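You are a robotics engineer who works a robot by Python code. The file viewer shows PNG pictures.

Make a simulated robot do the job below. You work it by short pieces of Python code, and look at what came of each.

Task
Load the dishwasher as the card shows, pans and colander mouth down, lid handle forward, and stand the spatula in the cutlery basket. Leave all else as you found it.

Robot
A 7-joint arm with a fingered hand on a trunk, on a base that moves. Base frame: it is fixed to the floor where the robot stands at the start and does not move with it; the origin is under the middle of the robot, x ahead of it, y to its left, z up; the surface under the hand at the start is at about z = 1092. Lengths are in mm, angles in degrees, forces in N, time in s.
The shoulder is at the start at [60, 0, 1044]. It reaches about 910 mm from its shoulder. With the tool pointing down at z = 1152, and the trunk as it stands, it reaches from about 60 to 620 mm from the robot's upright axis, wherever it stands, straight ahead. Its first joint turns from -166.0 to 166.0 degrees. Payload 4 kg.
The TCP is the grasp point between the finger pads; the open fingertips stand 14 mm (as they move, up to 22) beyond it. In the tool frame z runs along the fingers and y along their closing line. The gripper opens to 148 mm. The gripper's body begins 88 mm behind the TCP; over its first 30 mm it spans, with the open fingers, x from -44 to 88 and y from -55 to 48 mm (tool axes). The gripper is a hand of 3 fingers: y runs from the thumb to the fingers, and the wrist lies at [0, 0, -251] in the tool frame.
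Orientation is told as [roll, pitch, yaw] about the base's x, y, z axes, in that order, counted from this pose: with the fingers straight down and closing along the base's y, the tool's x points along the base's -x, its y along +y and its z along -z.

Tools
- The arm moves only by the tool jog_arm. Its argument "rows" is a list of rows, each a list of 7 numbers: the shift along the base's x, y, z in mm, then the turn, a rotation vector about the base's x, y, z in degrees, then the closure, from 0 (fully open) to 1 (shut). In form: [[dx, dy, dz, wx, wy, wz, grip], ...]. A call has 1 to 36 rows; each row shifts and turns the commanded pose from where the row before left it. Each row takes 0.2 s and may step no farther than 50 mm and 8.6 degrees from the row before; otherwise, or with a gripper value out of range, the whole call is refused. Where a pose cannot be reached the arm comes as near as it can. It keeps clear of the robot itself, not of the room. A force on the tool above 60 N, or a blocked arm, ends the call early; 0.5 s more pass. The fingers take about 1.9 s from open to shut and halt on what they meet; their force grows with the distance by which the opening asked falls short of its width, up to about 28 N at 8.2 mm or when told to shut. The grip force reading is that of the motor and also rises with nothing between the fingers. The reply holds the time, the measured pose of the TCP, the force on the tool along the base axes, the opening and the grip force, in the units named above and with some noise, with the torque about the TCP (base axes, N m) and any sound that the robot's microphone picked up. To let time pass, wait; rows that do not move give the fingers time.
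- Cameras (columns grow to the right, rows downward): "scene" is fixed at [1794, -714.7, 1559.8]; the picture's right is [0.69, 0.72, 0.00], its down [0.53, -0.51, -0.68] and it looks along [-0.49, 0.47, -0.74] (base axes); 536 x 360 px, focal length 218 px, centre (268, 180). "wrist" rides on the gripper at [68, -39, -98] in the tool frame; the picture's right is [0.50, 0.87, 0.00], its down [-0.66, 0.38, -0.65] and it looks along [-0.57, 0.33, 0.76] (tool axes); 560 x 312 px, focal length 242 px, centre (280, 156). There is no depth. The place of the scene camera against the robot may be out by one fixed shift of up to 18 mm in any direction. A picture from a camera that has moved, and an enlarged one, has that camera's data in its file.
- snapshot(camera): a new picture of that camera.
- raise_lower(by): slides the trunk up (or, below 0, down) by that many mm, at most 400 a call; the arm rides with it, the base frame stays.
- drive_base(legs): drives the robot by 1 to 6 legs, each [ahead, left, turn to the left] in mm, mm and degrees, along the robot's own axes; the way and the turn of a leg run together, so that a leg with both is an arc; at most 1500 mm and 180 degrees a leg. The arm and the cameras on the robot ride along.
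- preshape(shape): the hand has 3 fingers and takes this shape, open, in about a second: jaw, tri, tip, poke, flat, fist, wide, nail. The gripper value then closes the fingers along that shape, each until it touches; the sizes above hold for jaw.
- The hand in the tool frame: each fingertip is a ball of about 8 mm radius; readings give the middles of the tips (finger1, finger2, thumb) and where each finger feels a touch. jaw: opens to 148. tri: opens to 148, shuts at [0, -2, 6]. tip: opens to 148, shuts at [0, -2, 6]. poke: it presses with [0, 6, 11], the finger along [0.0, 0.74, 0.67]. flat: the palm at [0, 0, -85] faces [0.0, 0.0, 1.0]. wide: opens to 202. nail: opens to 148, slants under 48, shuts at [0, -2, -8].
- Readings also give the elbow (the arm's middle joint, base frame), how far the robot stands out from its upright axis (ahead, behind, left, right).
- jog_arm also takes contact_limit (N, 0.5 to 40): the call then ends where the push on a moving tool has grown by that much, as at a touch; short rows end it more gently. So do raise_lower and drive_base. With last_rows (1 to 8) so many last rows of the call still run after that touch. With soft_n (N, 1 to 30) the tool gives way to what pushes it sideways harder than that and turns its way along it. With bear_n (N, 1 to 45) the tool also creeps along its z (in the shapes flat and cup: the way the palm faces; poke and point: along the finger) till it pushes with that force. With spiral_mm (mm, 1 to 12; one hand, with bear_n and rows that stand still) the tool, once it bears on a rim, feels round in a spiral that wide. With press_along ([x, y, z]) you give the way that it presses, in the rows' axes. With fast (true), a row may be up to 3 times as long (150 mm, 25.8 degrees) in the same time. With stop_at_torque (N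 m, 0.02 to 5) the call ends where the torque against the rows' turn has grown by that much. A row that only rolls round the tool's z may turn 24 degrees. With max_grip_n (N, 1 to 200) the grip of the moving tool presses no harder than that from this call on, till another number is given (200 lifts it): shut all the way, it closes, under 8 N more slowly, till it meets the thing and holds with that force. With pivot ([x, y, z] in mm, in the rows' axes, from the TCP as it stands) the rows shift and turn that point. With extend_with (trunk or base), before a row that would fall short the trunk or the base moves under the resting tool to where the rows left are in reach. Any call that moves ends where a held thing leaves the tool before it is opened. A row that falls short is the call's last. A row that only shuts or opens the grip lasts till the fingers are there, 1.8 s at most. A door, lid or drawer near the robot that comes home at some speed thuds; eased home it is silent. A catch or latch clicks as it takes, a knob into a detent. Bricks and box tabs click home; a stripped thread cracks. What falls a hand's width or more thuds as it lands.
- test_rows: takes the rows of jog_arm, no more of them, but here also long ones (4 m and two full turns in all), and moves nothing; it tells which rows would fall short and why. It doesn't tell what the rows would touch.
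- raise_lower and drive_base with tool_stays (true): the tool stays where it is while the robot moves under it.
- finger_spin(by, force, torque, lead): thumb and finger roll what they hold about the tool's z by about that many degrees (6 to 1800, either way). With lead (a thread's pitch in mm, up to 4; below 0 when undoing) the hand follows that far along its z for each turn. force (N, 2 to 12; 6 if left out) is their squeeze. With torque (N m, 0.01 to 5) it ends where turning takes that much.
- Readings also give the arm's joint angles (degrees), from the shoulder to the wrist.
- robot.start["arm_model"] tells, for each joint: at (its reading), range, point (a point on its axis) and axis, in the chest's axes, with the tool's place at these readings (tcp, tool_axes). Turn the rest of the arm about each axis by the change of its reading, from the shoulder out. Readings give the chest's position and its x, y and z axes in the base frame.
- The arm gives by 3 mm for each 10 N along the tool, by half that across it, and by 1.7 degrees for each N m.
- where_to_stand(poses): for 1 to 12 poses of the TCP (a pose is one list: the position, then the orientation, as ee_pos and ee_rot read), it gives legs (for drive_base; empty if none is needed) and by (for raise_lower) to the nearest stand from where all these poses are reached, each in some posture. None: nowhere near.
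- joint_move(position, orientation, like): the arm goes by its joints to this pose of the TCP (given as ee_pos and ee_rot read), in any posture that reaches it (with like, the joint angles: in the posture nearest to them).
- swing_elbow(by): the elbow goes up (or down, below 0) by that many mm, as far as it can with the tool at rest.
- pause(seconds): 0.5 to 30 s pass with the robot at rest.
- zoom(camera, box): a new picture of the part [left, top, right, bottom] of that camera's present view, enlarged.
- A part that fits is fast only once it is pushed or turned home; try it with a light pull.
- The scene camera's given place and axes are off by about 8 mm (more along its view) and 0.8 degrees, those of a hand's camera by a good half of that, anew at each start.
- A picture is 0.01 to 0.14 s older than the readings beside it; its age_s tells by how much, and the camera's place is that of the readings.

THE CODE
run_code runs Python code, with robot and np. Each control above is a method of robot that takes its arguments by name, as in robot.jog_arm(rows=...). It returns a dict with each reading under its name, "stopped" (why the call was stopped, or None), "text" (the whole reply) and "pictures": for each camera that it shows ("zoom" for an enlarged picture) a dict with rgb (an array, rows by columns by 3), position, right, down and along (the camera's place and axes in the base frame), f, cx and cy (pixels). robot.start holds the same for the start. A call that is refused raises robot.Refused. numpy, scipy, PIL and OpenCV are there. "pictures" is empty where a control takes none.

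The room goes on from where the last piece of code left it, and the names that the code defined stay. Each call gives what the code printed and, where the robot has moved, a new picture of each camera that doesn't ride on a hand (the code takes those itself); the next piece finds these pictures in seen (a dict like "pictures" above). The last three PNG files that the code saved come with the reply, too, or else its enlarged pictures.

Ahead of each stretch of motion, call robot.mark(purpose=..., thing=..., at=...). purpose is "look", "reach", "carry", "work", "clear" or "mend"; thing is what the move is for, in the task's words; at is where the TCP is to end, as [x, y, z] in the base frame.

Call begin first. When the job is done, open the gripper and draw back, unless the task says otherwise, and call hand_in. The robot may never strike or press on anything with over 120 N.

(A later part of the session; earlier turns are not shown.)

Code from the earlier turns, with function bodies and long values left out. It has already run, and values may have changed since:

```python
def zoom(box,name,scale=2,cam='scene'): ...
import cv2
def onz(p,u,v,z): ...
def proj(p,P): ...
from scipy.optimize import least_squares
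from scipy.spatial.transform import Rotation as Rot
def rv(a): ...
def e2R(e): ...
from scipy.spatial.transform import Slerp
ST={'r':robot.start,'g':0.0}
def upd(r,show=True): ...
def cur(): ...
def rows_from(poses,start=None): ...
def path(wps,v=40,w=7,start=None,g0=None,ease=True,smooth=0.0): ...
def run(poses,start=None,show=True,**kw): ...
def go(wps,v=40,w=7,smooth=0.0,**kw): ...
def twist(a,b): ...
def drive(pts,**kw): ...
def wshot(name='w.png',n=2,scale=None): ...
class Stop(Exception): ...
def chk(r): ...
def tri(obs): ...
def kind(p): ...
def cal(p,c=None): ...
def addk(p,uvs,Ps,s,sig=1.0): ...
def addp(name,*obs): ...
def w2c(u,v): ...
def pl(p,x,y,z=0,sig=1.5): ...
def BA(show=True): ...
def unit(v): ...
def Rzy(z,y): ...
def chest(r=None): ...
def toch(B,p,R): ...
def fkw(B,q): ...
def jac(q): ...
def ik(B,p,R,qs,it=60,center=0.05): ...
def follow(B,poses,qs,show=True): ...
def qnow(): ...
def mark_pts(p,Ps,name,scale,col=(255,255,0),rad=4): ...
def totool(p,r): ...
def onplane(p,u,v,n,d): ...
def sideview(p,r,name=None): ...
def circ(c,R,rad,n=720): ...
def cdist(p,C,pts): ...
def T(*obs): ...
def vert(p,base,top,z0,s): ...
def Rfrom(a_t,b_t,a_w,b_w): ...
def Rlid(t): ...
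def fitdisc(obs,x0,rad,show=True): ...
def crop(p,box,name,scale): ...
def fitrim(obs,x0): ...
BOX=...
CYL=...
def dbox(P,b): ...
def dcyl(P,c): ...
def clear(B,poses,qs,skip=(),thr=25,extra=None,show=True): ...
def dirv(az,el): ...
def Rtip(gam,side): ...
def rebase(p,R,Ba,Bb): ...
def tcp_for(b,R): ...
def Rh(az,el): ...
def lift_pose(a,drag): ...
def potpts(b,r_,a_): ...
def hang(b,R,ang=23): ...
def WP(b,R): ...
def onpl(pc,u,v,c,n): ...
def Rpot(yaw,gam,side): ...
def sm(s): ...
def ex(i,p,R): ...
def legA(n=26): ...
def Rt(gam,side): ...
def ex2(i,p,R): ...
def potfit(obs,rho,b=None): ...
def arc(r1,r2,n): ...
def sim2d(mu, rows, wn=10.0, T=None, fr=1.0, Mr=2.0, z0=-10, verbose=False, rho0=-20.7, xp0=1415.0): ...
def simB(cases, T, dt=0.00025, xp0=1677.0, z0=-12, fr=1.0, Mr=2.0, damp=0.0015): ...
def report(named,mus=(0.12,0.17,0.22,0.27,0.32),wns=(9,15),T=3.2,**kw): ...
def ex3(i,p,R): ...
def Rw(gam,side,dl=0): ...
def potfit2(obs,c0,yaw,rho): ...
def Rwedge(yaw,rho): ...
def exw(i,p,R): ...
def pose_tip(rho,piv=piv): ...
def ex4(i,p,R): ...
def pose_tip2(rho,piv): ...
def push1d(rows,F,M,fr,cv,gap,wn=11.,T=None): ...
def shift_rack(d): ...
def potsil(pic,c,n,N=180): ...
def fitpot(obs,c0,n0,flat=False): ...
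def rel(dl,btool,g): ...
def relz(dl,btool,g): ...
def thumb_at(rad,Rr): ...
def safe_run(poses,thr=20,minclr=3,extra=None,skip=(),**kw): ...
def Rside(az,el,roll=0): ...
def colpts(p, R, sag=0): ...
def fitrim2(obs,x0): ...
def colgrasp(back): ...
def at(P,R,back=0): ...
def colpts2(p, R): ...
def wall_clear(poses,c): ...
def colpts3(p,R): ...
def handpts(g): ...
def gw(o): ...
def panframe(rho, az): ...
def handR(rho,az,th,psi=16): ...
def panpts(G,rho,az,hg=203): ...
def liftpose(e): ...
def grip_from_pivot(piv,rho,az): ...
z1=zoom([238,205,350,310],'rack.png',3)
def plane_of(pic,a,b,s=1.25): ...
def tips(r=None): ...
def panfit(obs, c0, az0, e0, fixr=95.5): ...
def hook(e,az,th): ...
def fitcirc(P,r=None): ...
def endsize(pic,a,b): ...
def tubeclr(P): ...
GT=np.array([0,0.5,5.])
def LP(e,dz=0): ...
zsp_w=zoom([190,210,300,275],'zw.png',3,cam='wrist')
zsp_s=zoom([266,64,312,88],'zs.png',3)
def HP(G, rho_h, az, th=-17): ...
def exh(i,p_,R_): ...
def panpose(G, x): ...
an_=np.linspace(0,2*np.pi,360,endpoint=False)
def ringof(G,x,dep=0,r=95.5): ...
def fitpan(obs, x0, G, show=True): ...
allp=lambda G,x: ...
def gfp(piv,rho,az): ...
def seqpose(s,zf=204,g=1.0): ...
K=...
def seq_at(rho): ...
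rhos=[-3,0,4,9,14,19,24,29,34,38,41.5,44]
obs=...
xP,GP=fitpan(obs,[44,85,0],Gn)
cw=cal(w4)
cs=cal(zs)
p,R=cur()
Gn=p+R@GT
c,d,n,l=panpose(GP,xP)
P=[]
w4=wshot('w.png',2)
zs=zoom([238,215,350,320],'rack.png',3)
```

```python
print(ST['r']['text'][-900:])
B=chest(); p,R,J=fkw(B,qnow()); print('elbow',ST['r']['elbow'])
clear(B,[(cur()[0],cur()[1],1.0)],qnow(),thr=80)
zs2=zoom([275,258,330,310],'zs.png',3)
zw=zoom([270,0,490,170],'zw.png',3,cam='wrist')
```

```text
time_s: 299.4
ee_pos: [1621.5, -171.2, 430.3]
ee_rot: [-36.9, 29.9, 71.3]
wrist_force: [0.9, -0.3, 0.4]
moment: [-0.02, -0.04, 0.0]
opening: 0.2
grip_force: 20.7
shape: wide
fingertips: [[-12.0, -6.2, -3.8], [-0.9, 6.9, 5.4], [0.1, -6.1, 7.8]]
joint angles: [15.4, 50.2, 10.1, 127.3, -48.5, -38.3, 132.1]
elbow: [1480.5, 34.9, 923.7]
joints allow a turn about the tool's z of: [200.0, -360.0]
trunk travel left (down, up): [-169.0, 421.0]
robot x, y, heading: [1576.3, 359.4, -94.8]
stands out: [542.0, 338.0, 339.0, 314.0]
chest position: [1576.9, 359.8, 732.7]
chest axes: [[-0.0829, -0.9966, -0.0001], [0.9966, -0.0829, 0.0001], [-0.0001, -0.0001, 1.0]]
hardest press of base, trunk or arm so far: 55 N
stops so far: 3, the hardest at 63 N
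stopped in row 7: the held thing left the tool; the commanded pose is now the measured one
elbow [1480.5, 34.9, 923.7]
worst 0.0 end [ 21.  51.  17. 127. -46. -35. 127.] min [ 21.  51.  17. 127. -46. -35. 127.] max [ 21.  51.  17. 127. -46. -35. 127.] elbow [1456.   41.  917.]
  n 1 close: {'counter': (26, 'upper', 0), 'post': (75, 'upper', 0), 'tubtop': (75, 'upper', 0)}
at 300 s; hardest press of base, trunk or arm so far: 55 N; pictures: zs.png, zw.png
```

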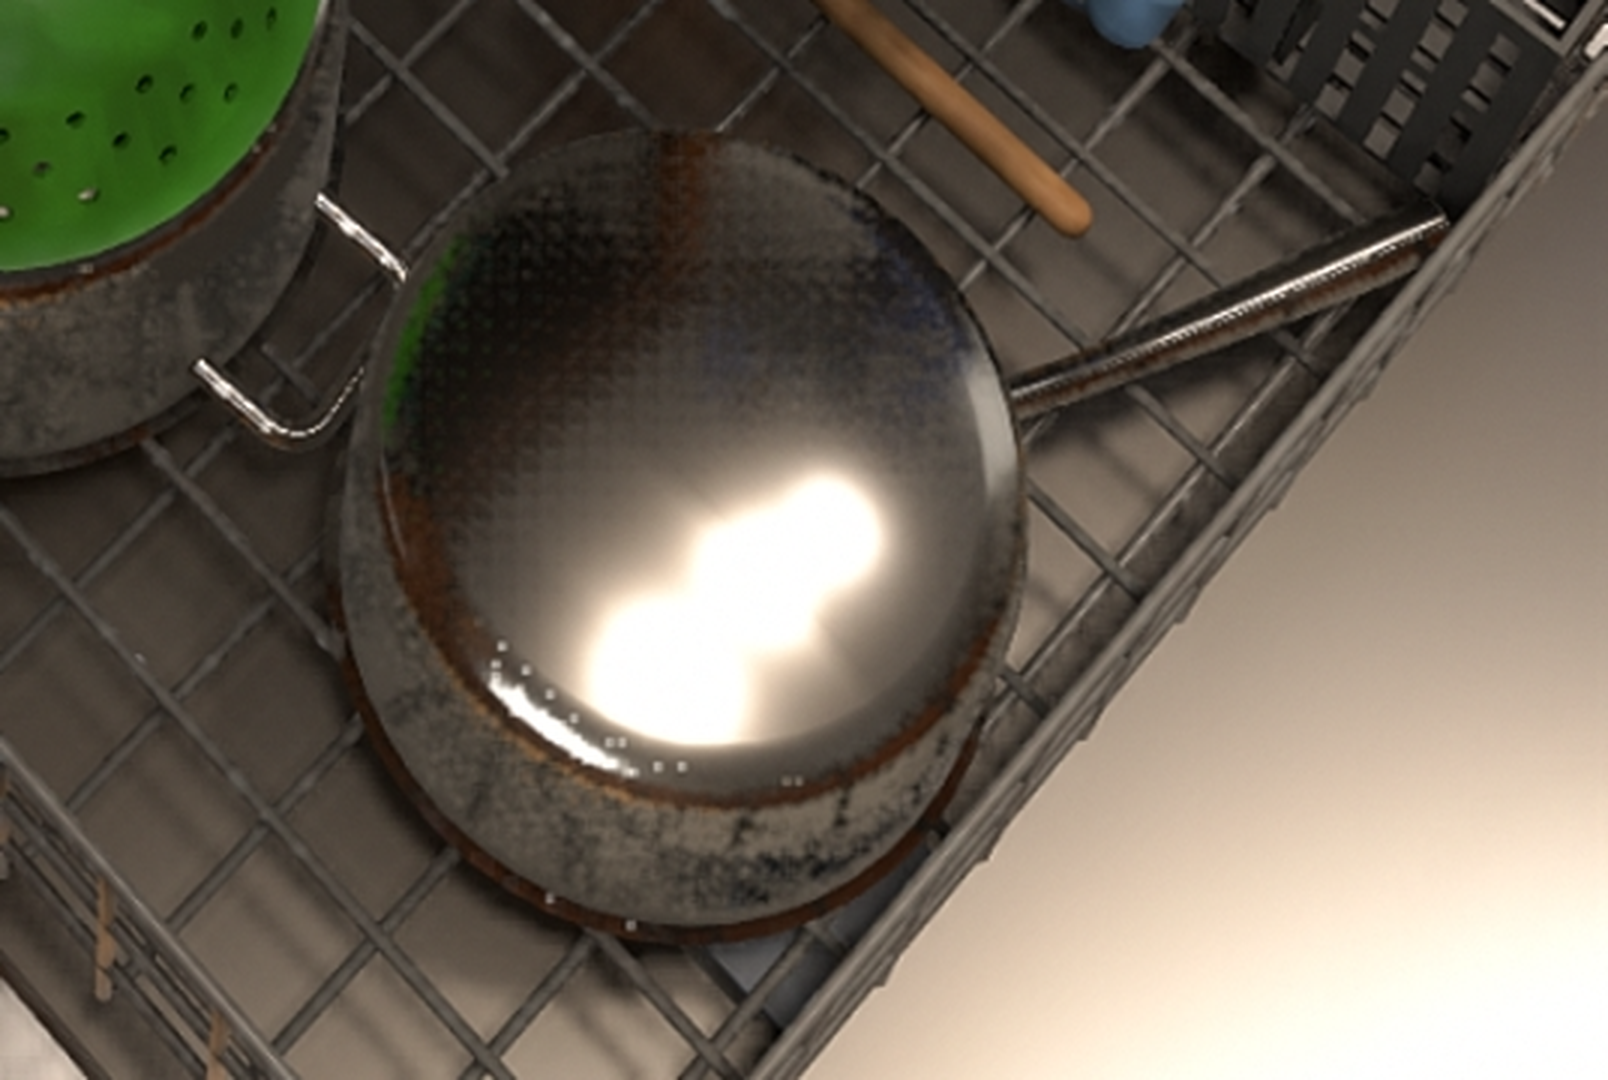

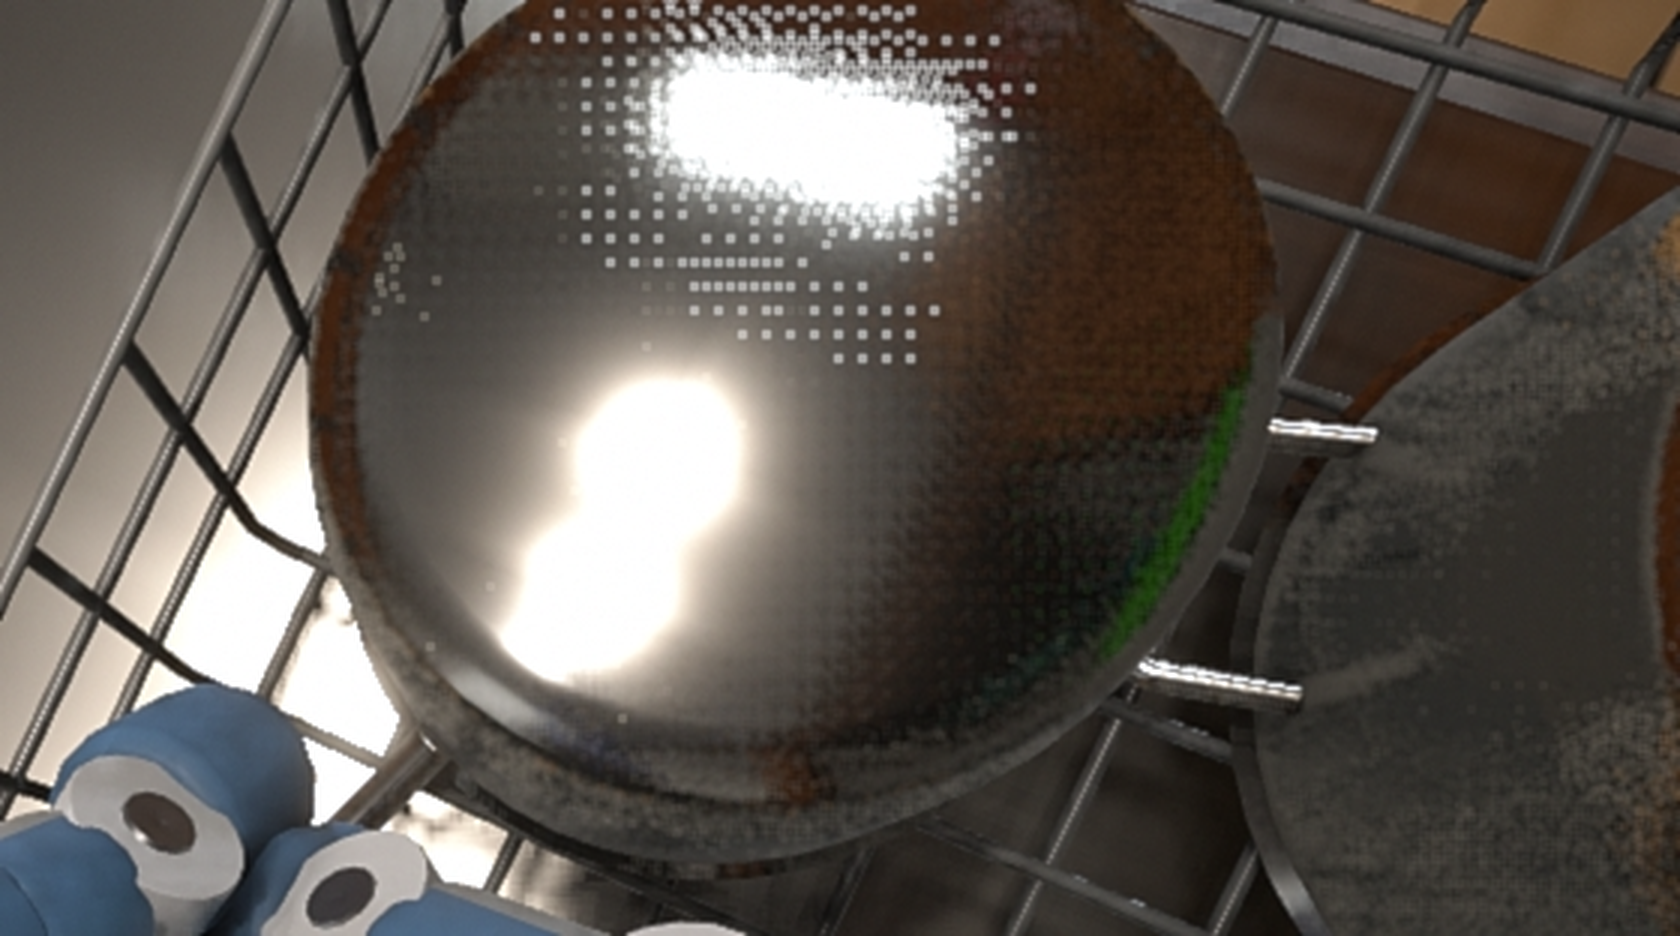

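```python
def mdpan(x,dep,r):  # x: cx,cy,z,tiltx,tilty
    Rt_=rv([x[3],x[4],0]); return np.array(x[:3])+(np.c_[r*np.cos(an_),r*np.sin(an_),np.full(360,dep)])@Rt_.T
def fitdown(obs,x0,fix=False):
    def res(y):
        x=np.array(x0)+y-100; out=[]
        for pic,pts,s,k in obs:
            c=cal(pic); pts=np.array(pts,float)
            if k=='rim': uv=proj(c,mdpan(x,1.5,95.5))*s; out+=list(np.linalg.norm(uv[None]-pts[:,None],axis=2).min(1)/5)
            else:
                uv=proj(c,np.r_[mdpan(x,5,90.5),mdpan(x,95,90.5),mdpan(x,101.4,87.9),mdpan(x,104,81.5)]); hull=cv2.convexHull((uv*s).astype(np.float32))
                out+=[cv2.pointPolygonTest(hull,(float(a),float(b)),True)/5 for a,b in pts]
        if fix: out+=list(x[3:]*20)
        return np.array(out)
    o=least_squares(res,np.full(5,100.),diff_step=2e-3,loss='soft_l1'); x=np.array(x0)+o.x-100; print(x.round(1),np.sqrt(np.mean(o.fun**2)).round(2)); return x
obs=[(zs2,[(324,560),(335,650),(375,755),(450,850),(560,920),(680,945),(790,932),(880,885),(960,790)],3,'rim'),
     (zs2,[(372,360),(410,270),(500,178),(600,135),(690,127),(800,155),(900,225),(985,335),(1022,440),(1027,540)],3,'sil'),
     (zw,[(520,0),(420,95),(345,215),(308,370),(330,560),(400,710),(520,815),(700,862),(900,825),(1100,705),(1220,555),(1283,350),(1260,180),(1190,60)],3,'sil')]
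xD=fitdown(obs,[1616,-303,200,0,0]); xD2=fitdown(obs,[1616,-303,200,0,0],True)
cs=cal(zs2)
print('handle end',onz(cs,1437/3,217/3,xD2[2]+8).round(1), 'root',onz(cs,1020/3,402/3,xD2[2]+12).round(1))
print('pot handle roots',T((zs2,320/1,200,3),(zw,1300,695,3)),T((zs2,200,365,3),(zw,1375,435,3)))
print('corner',onz(cs,295/3,438/3,222).round(1))
```

```text
[1609.8 -294.   195.4    2.1    0.6] 0.83
[1610.2 -295.5  195.2    0.     0. ] 0.93
handle end [1704.2  -53.6  203.2] root [1652.  -187.8  207.2]
pot handle roots (array([1475.4, -298. ,  223.6]), [0.2, 0.2]) (array([1485.1, -357.1,  224.8]), [0.1, 0.1])
corner [1517.2 -351.   222. ]
at 300 s; hardest press of base, trunk or arm so far: 55 N; pictures: none, as the robot has not moved
```

```python
Rp_=handR(38,89,0)
f1t=np.array([9.5,5.5,6.]); off=Rp_@f1t; print(off.round(1))
def pushpose(yc,xc=1603.5,zc=262): return (np.array([xc,yc,zc])-off,Rp_,gw(6))
y0=-295+90.3+6.5
P=path([(pushpose(y0+26)[0]+[0,0,50],Rp_,gw(6)),pushpose(y0+10)],v=28,w=7,smooth=0.7,g0=gw(8))
P+= [pushpose(y0-s) for s in (-3,3,10,18,26,34,42,50,58,65,71,76,79)]
t=robot.test_rows(rows=rows_from(P))['text']; print(t)
Q=clear(chest(),P,qnow(),thr=30)
```

```text
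[-8.1 -9.6 -0. ]
every row is in reach
fingertips at the last pose, as now bent (base frame): [[1619.0, -257.0, 258.0], [1606.0, -266.0, 252.0], [1617.0, -274.0, 257.0]]
worst 0.0 end [ 10.  81.  24.  96.  22. -36.  66.] min [  4.  52.  15.  96. -39. -49.  66.] max [ 18.  81.  24. 128.  22. -36. 122.] elbow [1501.  -30.  753.]
  n 21 close: {'basket': (14, 'f23', 6), 'spoon': (27, 'f20', 7)}
at 300 s; hardest press of base, trunk or arm so far: 55 N; pictures: scene
```

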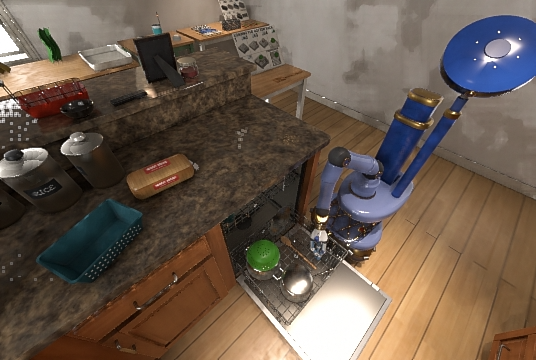

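```python
robot.mark(purpose='mend',thing='saucepan',at=[float(x) for x in P[-1][0].round()])
r=run(P[:-5],max_grip_n=20); tips()
w4=wshot('w.png',2); zs2=zoom([275,258,330,310],'zs.png',3)
```

```text
t 303.5 stop None pos [1612.7, -236.4, 261.0] rot [-12.4, 36.3, 69.0] F [-0.3, 2.0, -1.1] M [0.04, 0.02, 0.0] open 6.1 gf 0.0
   q [-13.6, 75.9, -2.8, 102.0, 5.5, -35.6, 110.5] base [1576.3, 359.4, -94.8] chest z 734.0 out [618.0, 338.0, 339.0, 314.0]
   extra {'touch': [[11.5, -0.5, 15.7], None, None], "joints allow a turn about the tool's z of": [170.0, -200.0], 'hardest press of base, trunk or arm so far': '55 N', 'stops so far': '3, the hardest at 63 N'}
tips [[10.8, 4.6, 5.5], [-8.7, 6.3, 6.1], [0.2, -11.7, 6.4]]
  n [ 0.06 -0.45  0.89] d 11.4
at 303 s; hardest press of base, trunk or arm so far: 55 N; pictures: scene, w.png, zs.png
```

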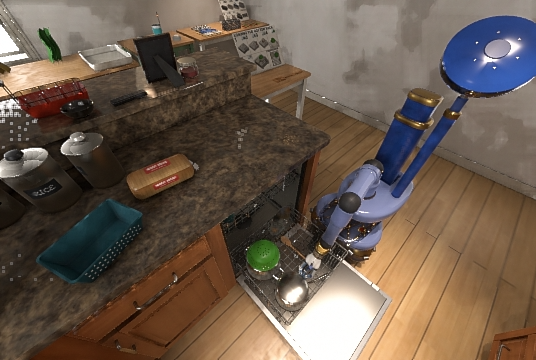

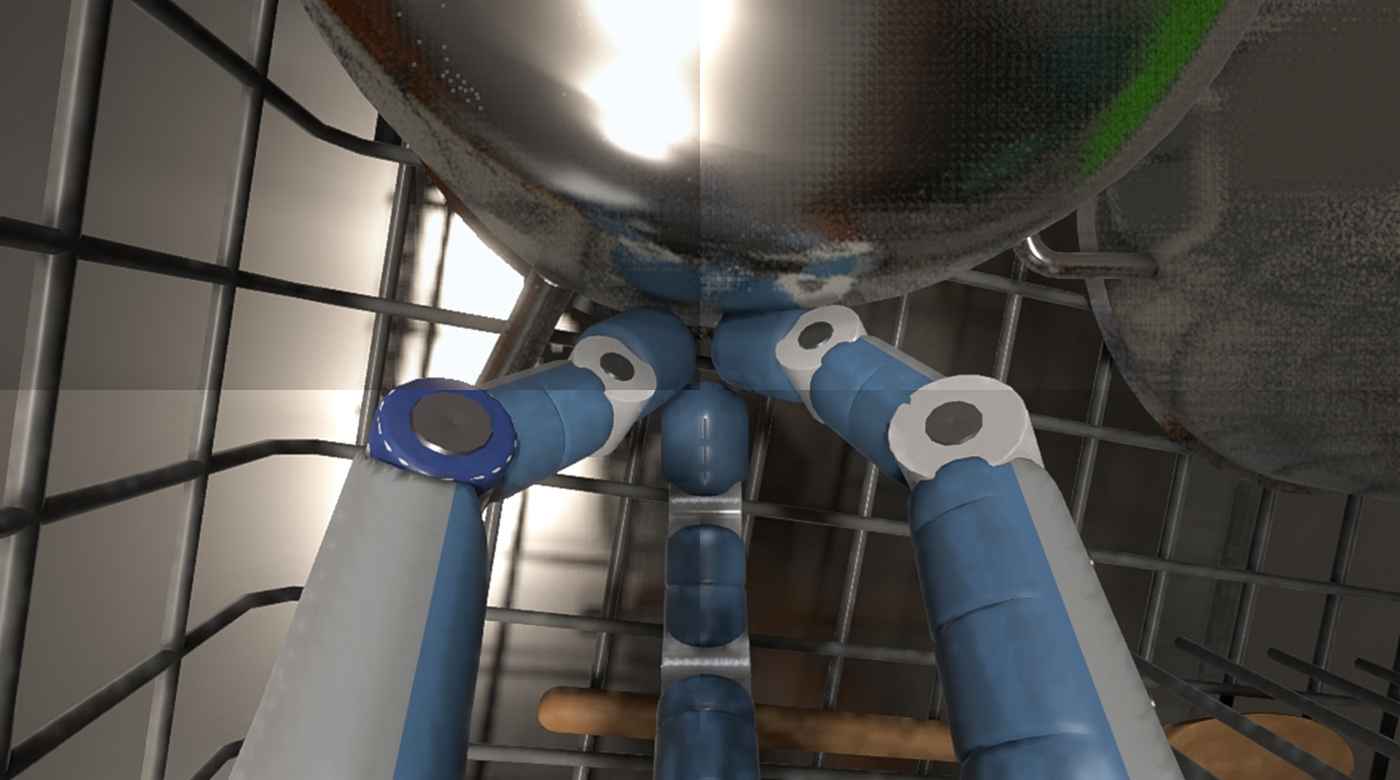

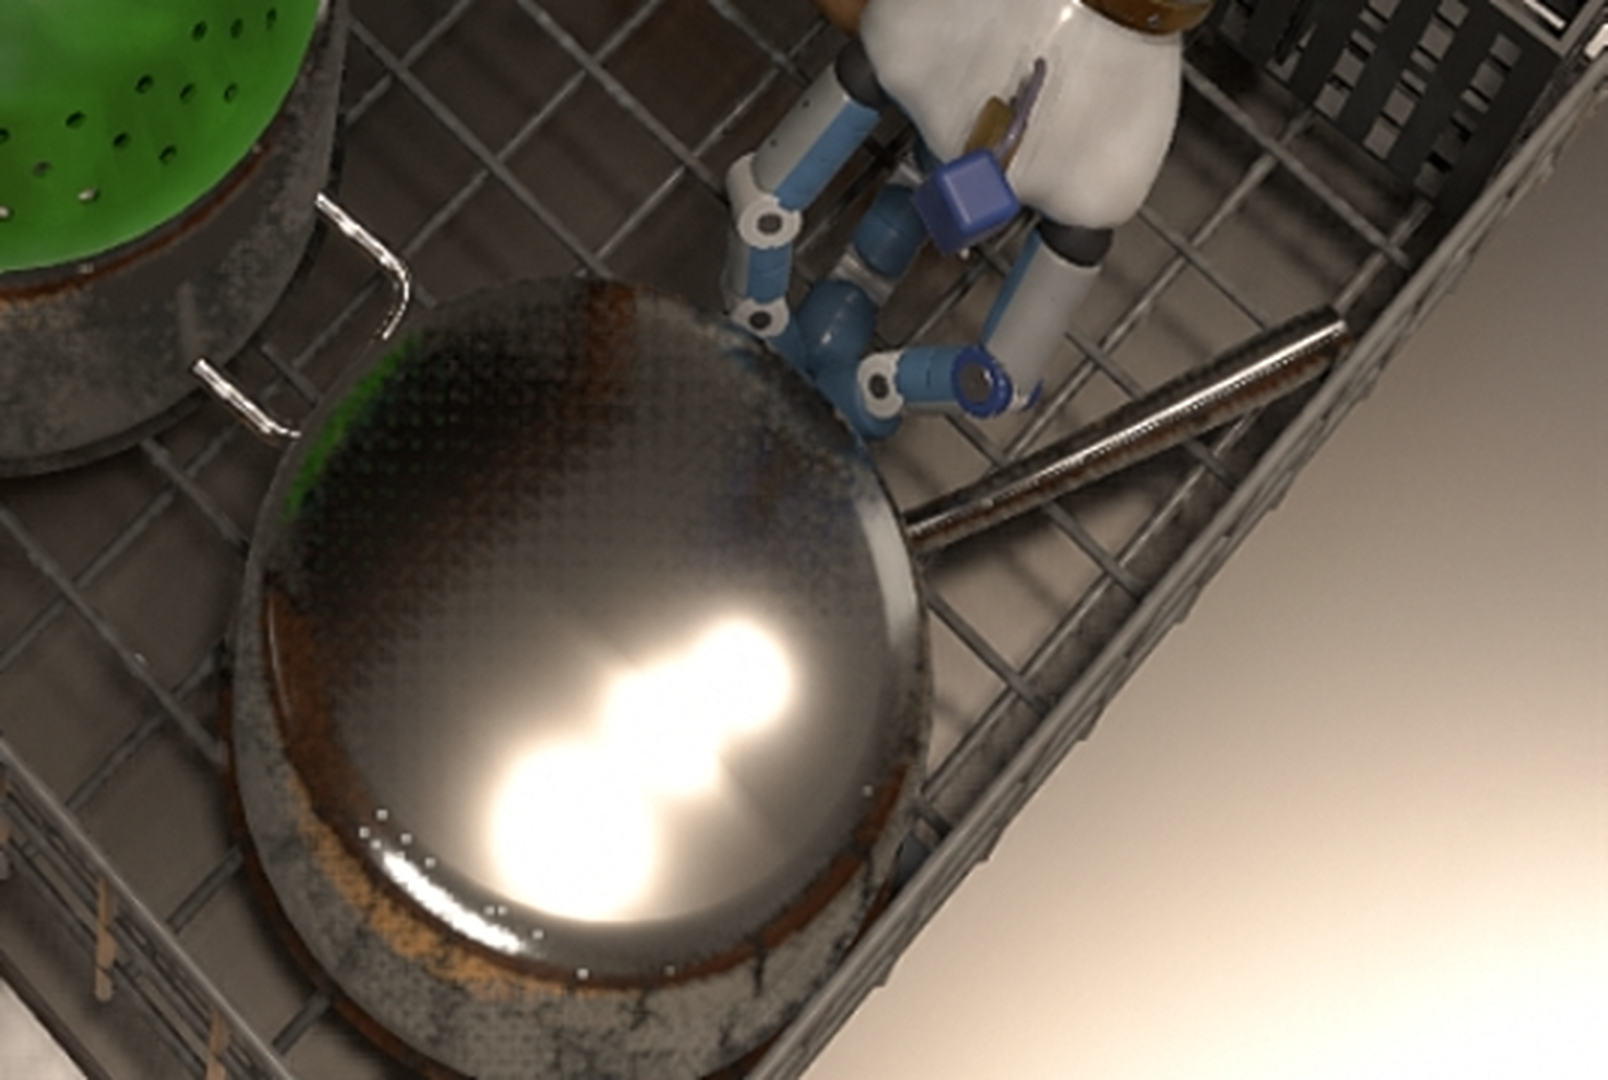

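```python
obs=[(zs2,[(218,700),(226,800),(270,920),(340,1015),(430,1076),(745,1075)],3,'rim'),
     (zs2,[(245,570),(280,455),(350,365),(450,300),(560,276),(660,288),(780,350),(875,470),(920,580),(932,690)],3,'sil'),
     (w4,[(302,0),(360,92),(440,185),(530,262),(940,282),(1040,232),(1130,172),(1210,90),(1262,0)],1.25,'sil')]
xD2=fitdown(obs,[1613,-343,197,0,0],True)
cs=cal(zs2); e_=onz(cs,1340/3,325/3,xD2[2]+8); print('handle end',e_.round(1),np.degrees(np.arctan2(e_[1]-xD2[1],e_[0]-xD2[0])))
```

```text
[1617.7 -345.3  193.     0.     0. ] 1.25
handle end [1702.7  -99.7  201. ] 70.89955099774433
at 303 s; hardest press of base, trunk or arm so far: 55 N; pictures: none, as the robot has not moved
```

```python
p,R=cur()
P=[(p+np.array([-0.3*s,-s,0]),R,gw(6)) for s in (3,9,16,22,27,30)]
r=run(P); tips()
zs2=zoom([265,262,325,320],'zs.png',3); w4=wshot('w.png',2)
```

```text
t 305.0 stop None pos [1604.1, -270.1, 262.0] rot [-12.4, 36.3, 69.0] F [0.0, 2.1, 0.3] M [-0.02, 0.0, 0.01] open 7.6 gf 0.0
   q [-11.7, 76.9, -2.7, 95.5, 4.3, -30.2, 109.7] base [1576.3, 359.4, -94.8] chest z 734.0 out [651.0, 338.0, 339.0, 314.0]
   extra {'touch': [[12.3, 1.6, 15.4], None, [5.2, -11.1, 14.6]], "joints allow a turn about the tool's z of": [170.0, -200.0], 'hardest press of base, trunk or arm so far': '55 N', 'stops so far': '3, the hardest at 63 N'}
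tips [[10.6, 5.5, 6.0], [-8.7, 6.3, 6.1], [0.2, -11.7, 6.4]]
  n [ 0.16 -0.38  0.91] d 10.3
  n [0.52 0.06 0.85] d 9.6
at 305 s; hardest press of base, trunk or arm so far: 55 N; pictures: scene, zs.png, w.png
```

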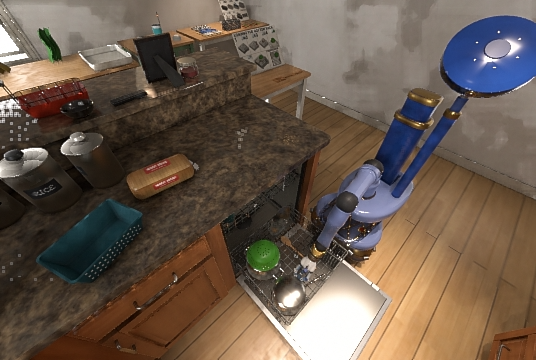

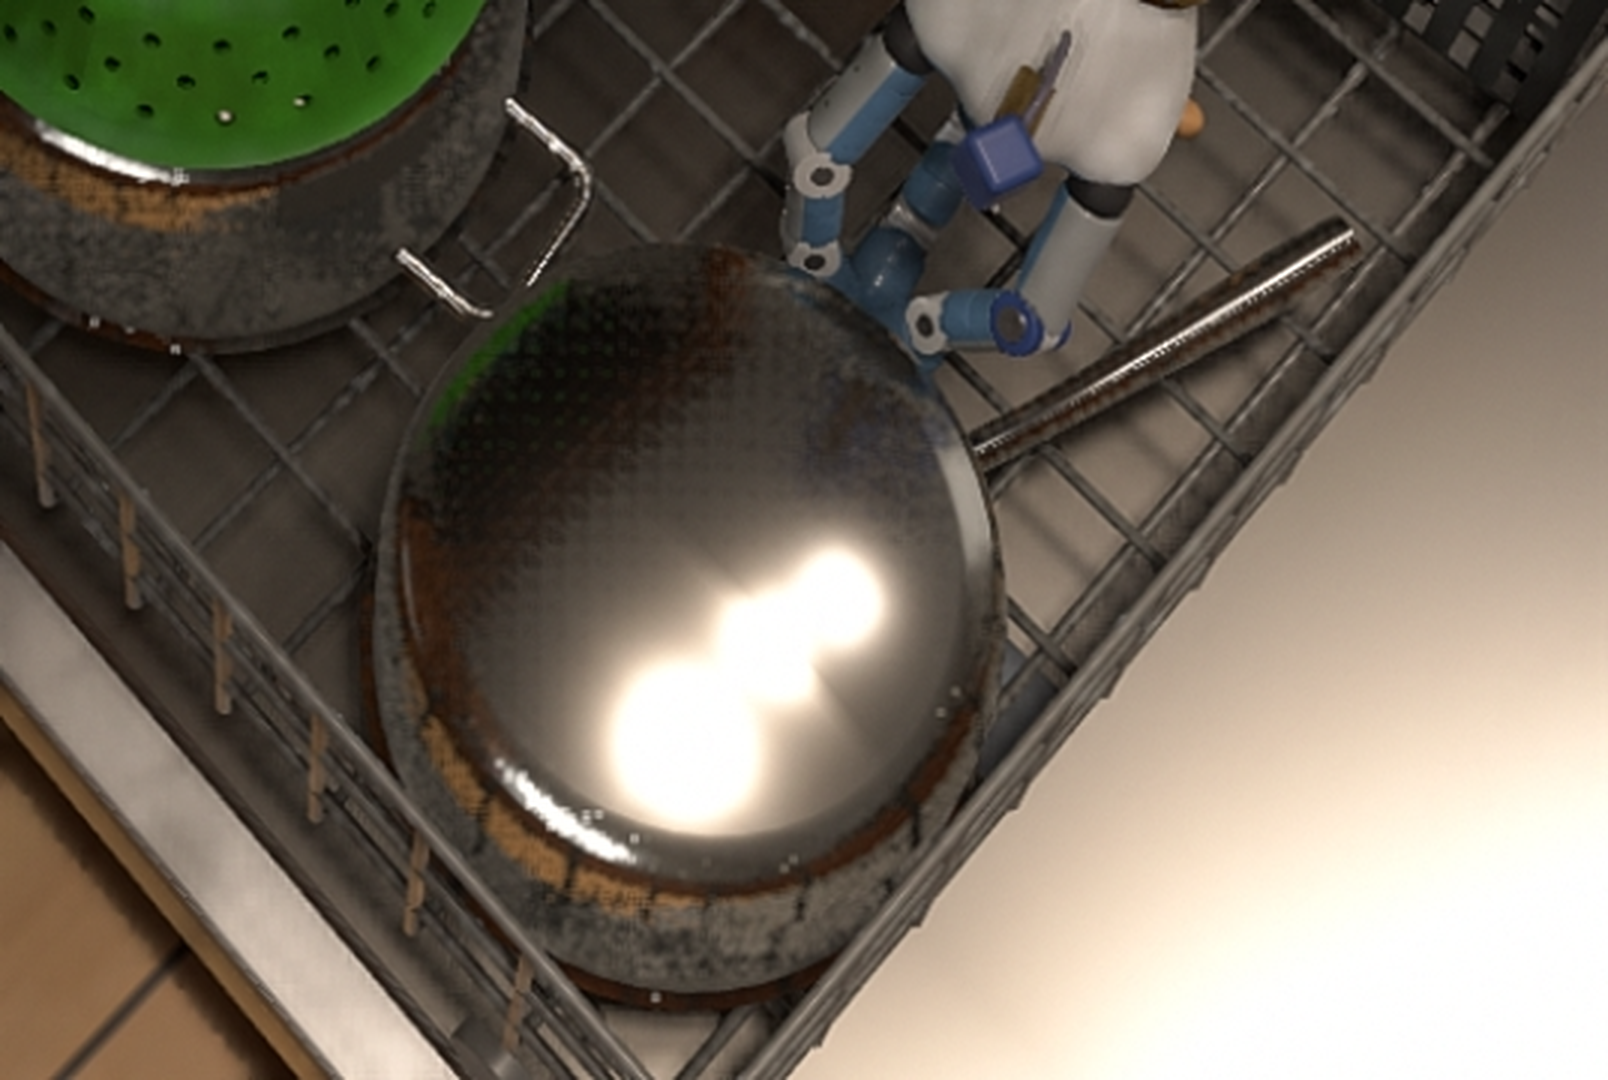

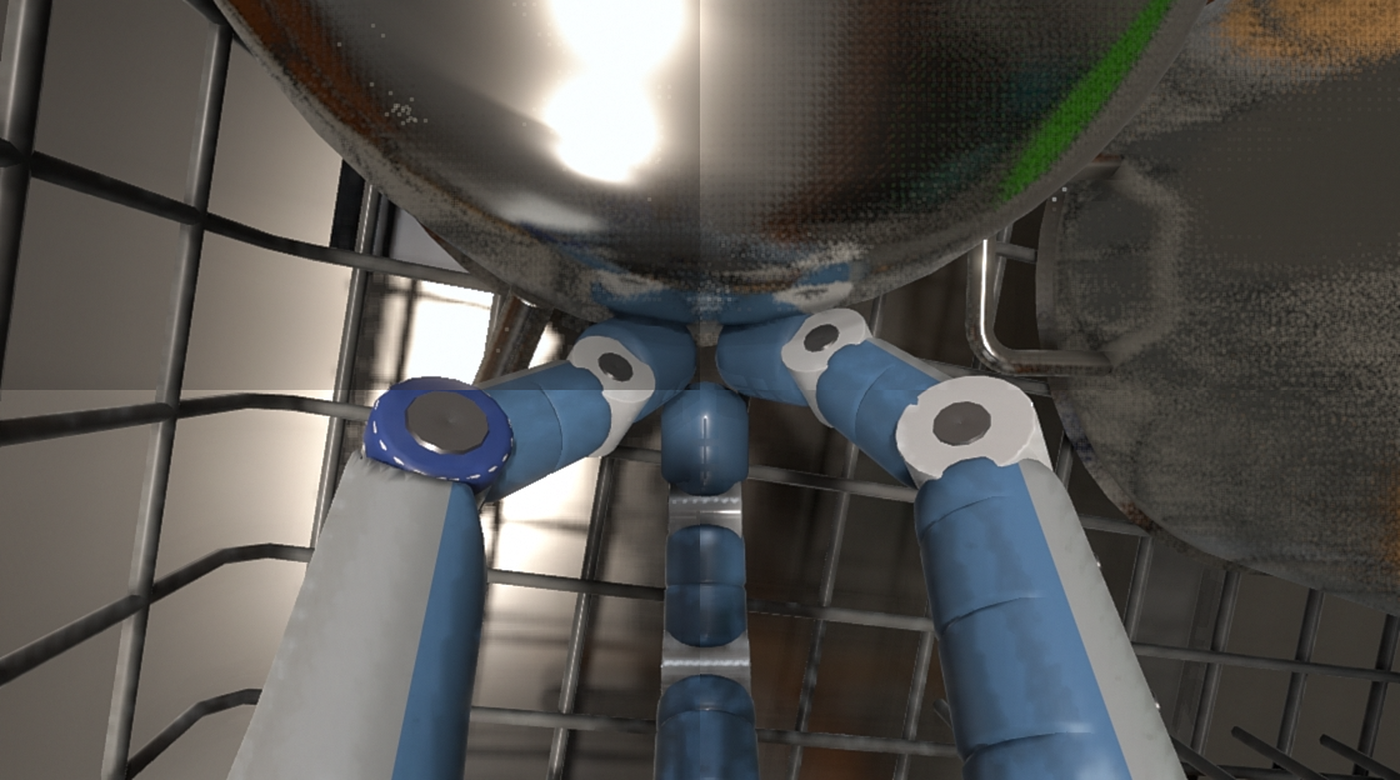

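```python
obs=[(zs2,[(362,600),(361,680),(380,755),(580,990),(660,1010),(740,1006),(810,985)],3,'rim'),
     (zs2,[(385,510),(420,405),(490,318),(590,258),(690,242),(790,268),(880,325),(960,425),(998,530),(1004,640)],3,'sil'),
     (w4,[(215,0),(280,90),(350,168),(440,243),(540,300),(900,288),(990,240),(1080,168),(1160,78),(1210,0)],1.25,'sil')]
xD2=fitdown(obs,[1617,-376,196,0,0],True)
cs=cal(zs2); e_=onz(cs,1352/3,233/3,xD2[2]+8); print('handle end',e_.round(1),np.degrees(np.arctan2(e_[1]-xD2[1],e_[0]-xD2[0])))
CYL['pan']=(xD2[0],xD2[1],96,196,302); BOX['panh']=(1635,1700,-290,-125,196,222)
# spatula: corners seen in the scene zoom and the wrist zoom
for nm,a,b in [('blade root +x',(700,648),(936,376)),('blade root -x',(523,553),(1066,465)),('end +x top',(1280,370),(401,662)),('end -x top',(1235,349),(438,686)),('end +x bottom',(1280,402),(405,645)),('table corner',(1578,432),(152,622))]:
    print(nm,T((zsp_s,a[0],a[1],3),(zsp_w,b[0],b[1],3)))
cs=cal(zsp_s)
for z_ in (857,862,866):
    print(z_,[onz(cs,u/3,v/3,z_).round()[:2] for u,v in [(205,662),(410,762),(700,648),(523,553),(1280,370),(1235,349),(650,600),(607,577)]])
```

```text
[1620.4 -372.6  192.     0.     0. ] 0.98
handle end [1689.4 -120.7  200. ] 74.6912618762888
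blade root +x (array([643.8, 589.1, 857. ]), [0.6, 0.6])
blade root -x (array([588.6, 589.6, 861.1]), [0.5, 0.5])
end +x top (array([642. , 791.2, 863.7]), [0.8, 0.8])
end -x top (array([622.1, 798. , 861.5]), [0.2, 0.2])
end +x bottom (array([636.5, 798.2, 853.7]), [0.3, 0.3])
table corner (array([696.3, 836.1, 853.9]), [0.3, 0.3])
857 [array([576., 502.]), array([643., 499.]), array([645., 589.]), array([582., 597.]), array([630., 806.]), array([614., 808.]), array([620., 599.]), array([604., 601.])]
862 [array([585., 494.]), array([651., 490.]), array([653., 579.]), array([591., 587.]), array([638., 795.]), array([623., 797.]), array([628., 590.]), array([613., 592.])]
866 [array([591., 487.]), array([657., 483.]), array([659., 572.]), array([598., 580.]), array([645., 787.]), array([629., 788.]), array([635., 583.]), array([620., 584.])]
at 305 s; hardest press of base, trunk or arm so far: 55 N; pictures: none, as the robot has not moved
```

```python
Rsp=e2R([0,0,-93.4]); print(Rsp.round(2))
Bt=np.array([1260,860,-172,920.]); Bn=chest()
Rout=e2R([0,0,-93.4+77.2]); pout=np.array([1555,-225,800.])
p,R=cur()
Rm1=Slerp([0,1],Rot.from_matrix([R,Rout]))([0.05,0.45]).as_matrix()
Pout=path([(p+[0,22,25],R,gw(8)),((1597,-232,400),Rm1[0],gw(20)),((1575,-225,590),Rm1[1],gw(40)),(pout,Rout,gw(60))],v=45,w=8,smooth=0.6)
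print(robot.test_rows(rows=rows_from(Pout))['text'])
Q=clear(Bn,Pout,qnow(),thr=30)
qT=Q[-1]
for pt in ([680,745,986],[628,735,910],[628,735,862],[640,735,950]):
    q,e,er=ik(Bt,np.array(pt,float),Rsp,qT); print(pt,q.round(),round(e,1))
def Rbask(lean,yaw=0): 
    a=np.radians(lean); return rv([0,0,yaw])@Rzy(np.array([-np.cos(a),0,-np.sin(a)]),np.array([0,1.,0]))
for Bb in ([1576,362,-95,920],[1650,365,-90,920],[1576,365,-70,920]):
  for z_ in (600,435):
    q2,e,er=ik(np.array(Bb,float),np.array([1575,-18,z_]),Rbask(9),q); print(Bb,z_,q2.round(),round(e,1),round(er,1),fkw(np.array(Bb,float),q2)[2][3].round())
print(Rbask(9).round(2))
```

```text
[[ 0.06  1.    0.  ]
 [ 1.   -0.06  0.  ]
 [ 0.    0.   -1.  ]]
every row is in reach
fingertips at the last pose, as now bent (base frame): [[1544.0, -215.0, 793.0], [1564.0, -221.0, 793.0], [1550.0, -234.0, 793.0]]
worst 0.0 end [-36.  48. -79.  58.  49. 103. 169.] min [-58.  38. -81.  58.   7. -33.  81.] max [ -2.  74.   9. 118.  63. 103. 169.] elbow [1673.   62.  953.]
  n 16 close: {'pan': (1, 'f10', 0)}
[680, 745, 986] [-35.  48. -77.  55.  48. 104. 171.] 0.0
[628, 735, 910] [-28.  58. -73.  48.  55.  99. 172.] 0.0
[628, 735, 862] [-31.  60. -71.  57.  55.  92. 170.] 0.0
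[640, 735, 950] [-28.  56. -75.  45.  56. 104. 172.] 0.0
[1576, 362, -95, 920] 600 [-104.  118.  -75.   98.   48.   81.  172.] 55.5 18.1 [1865.  312.  754.]
[1576, 362, -95, 920] 435 [-101.  118.  -71.   75.   53.   83.  172.] 169.5 39.3 [1864.  299.  752.]
[1650, 365, -90, 920] 600 [-95. 118. -68. 106.  49.  67. 172.] 54.0 15.5 [1943.  296.  750.]
[1650, 365, -90, 920] 435 [-96. 118. -63.  84.  53.  71. 172.] 177.4 37.3 [1941.  303.  747.]
[1576, 365, -70, 920] 600 [-77. 118. -73. 100.  48.  77. 172.] 54.8 17.2 [1891.  308.  753.]
[1576, 365, -70, 920] 435 [-75. 118. -69.  77.  53.  79. 172.] 171.6 38.4 [1889.  301.  751.]
[[-0.16  0.   -0.99]
 [ 0.    1.    0.  ]
 [ 0.99  0.   -0.16]]
at 305 s; hardest press of base, trunk or arm so far: 55 N; pictures: scene
```

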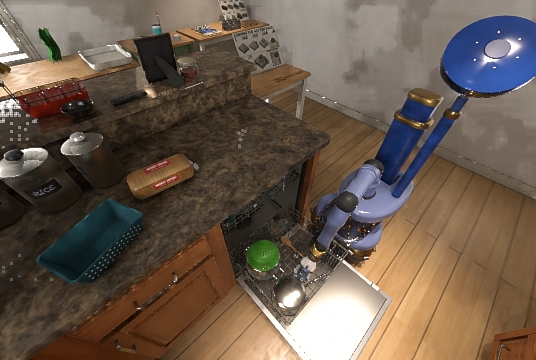

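```python
def Rbask(lean,yaw=0,flip=False): 
    a=np.radians(lean); return rv([0,0,yaw])@Rzy(np.array([-np.cos(a),0,-np.sin(a)]),np.array([0,-1. if flip else 1.,0]))
rng=np.random.default_rng(0)
for flip in (False,True):
  Rsp=e2R([0,0,86.6 if flip else -93.4])
  q,e,er=ik(Bt,np.array([628,735,862.]),Rsp,[0,45,0,60,0,80,10 if flip else -160]); print('table',flip,q.round(),round(e,1))
  for Bb in ([1576,362,-95,880],[1700,365,-95,880]):
    for yaw in (0,25):
      Bb=np.array(Bb,float); sols=[]
      for k in range(14):
        q0_=np.array([rng.uniform(-20,80),rng.uniform(30,90),rng.uniform(-60,60),rng.uniform(40,110),rng.uniform(-120,120),rng.uniform(30,100),rng.uniform(-160,160)])
        q2,e,er=ik(Bb,np.array([1575,-18,435.]),Rbask(9,yaw,flip),q0_)
        if e<1 and er<1 and not any(np.abs(q2-s).max()<25 for s in sols): sols.append(q2)
      print(' ',flip,Bb,yaw,[s.round().astype(int).tolist() for s in sols][:4])
```

```text
table False [  18.   52.   50.   57.  -37.   85. -147.] 0.0
  False [1576.  362.  -95.  880.] 0 [[-39, 100, 5, 73, 123, -90, 86], [-44, 99, -1, 73, -50, 86, -97]]
  False [1576.  362.  -95.  880.] 25 [[-63, 99, -10, 91, -57, 67, -87], [-46, 98, 5, 91, 104, -84, 100]]
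  False [1700.  365.  -95.  880.] 0 [[-33, 98, -6, 85, -62, 74, -90], [-17, 98, 10, 85, 100, -90, 96]]
  False [1700.  365.  -95.  880.] 25 [[-43, 100, -8, 102, 97, -69, 111], [-47, 101, -11, 102, -79, 65, -70]]
table True [-4. 44. -0. 57.  0. 79. 15.] 0.0
  True [1576.  362.  -95.  880.] 0 [[-31, 101, 15, 73, 113, -97, -90], [-49, 100, -8, 73, -42, 81, 79]]
  True [1576.  362.  -95.  880.] 25 [[-78, 103, -22, 91, -37, 56, 81], [-65, 99, -12, 91, 126, -65, -88], [-92, 110, -34, 91, -10, 49, 62], [-41, 98, 9, 91, 99, -88, -79]]
  True [1700.  365.  -95.  880.] 0 [[-46, 101, -19, 85, -43, 63, 81], [-18, 98, 8, 85, 102, -88, -85]]
  True [1700.  365.  -95.  880.] 25 [[-44, 100, -9, 102, -82, 68, 111], [-79, 113, -30, 102, -37, 36, 87], [-50, 102, -13, 102, 104, -61, -70]]
at 305 s; hardest press of base, trunk or arm so far: 55 N; pictures: none, as the robot has not moved
```

```python
Rsp=e2R([0,0,86.6]); Rout=e2R([0,0,86.6+77.2]); pout=np.array([1555,-222,800.])
p,R=cur()
Rm1=Slerp([0,1],Rot.from_matrix([R,Rout]))([0.06,0.45]).as_matrix()
Pout=path([(p+[0,22,25],R,gw(8)),((1597,-232,400),Rm1[0],gw(30)),((1575,-225,590),Rm1[1],gw(80)),(pout,Rout,gw(140))],v=45,w=8,smooth=0.6)
robot.mark(purpose='clear',thing='saucepan',at=[1555,-222,800])
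r=safe_run(Pout,thr=30)
zr=zoom([238,215,350,320],'rack.png',3); wR=wshot('w.png',2)
```

```text
worst 0.0 end [ 10.  31.  24.  59. -12.  92.  22.] min [ -8.  25.   1.  59. -12. -32.  22.] max [ 17.  74.  25. 118.  10.  92. 103.] elbow [1532.   99. 1004.]
  n 16 close: {'pan': (1, 'f10', 0)}
t 309.4 stop None pos [1553.0, -220.8, 799.2] rot [-0.1, 0.3, 163.8] F [-1.0, -0.5, -0.8] M [-0.01, -0.02, -0.03] open 139.0 gf 0.1
   q [25.1, 38.0, 55.0, 59.4, -30.1, 95.5, 31.6] base [1576.3, 359.4, -94.8] chest z 735.3 out [647.0, 338.0, 339.0, 314.0]
   extra {"joints allow a turn about the tool's z of": [150.0, -220.0], 'hardest press of base, trunk or arm so far': '55 N', 'stops so far': '3, the hardest at 63 N'}
at 309 s; hardest press of base, trunk or arm so far: 55 N; pictures: scene, rack.png, w.png
```

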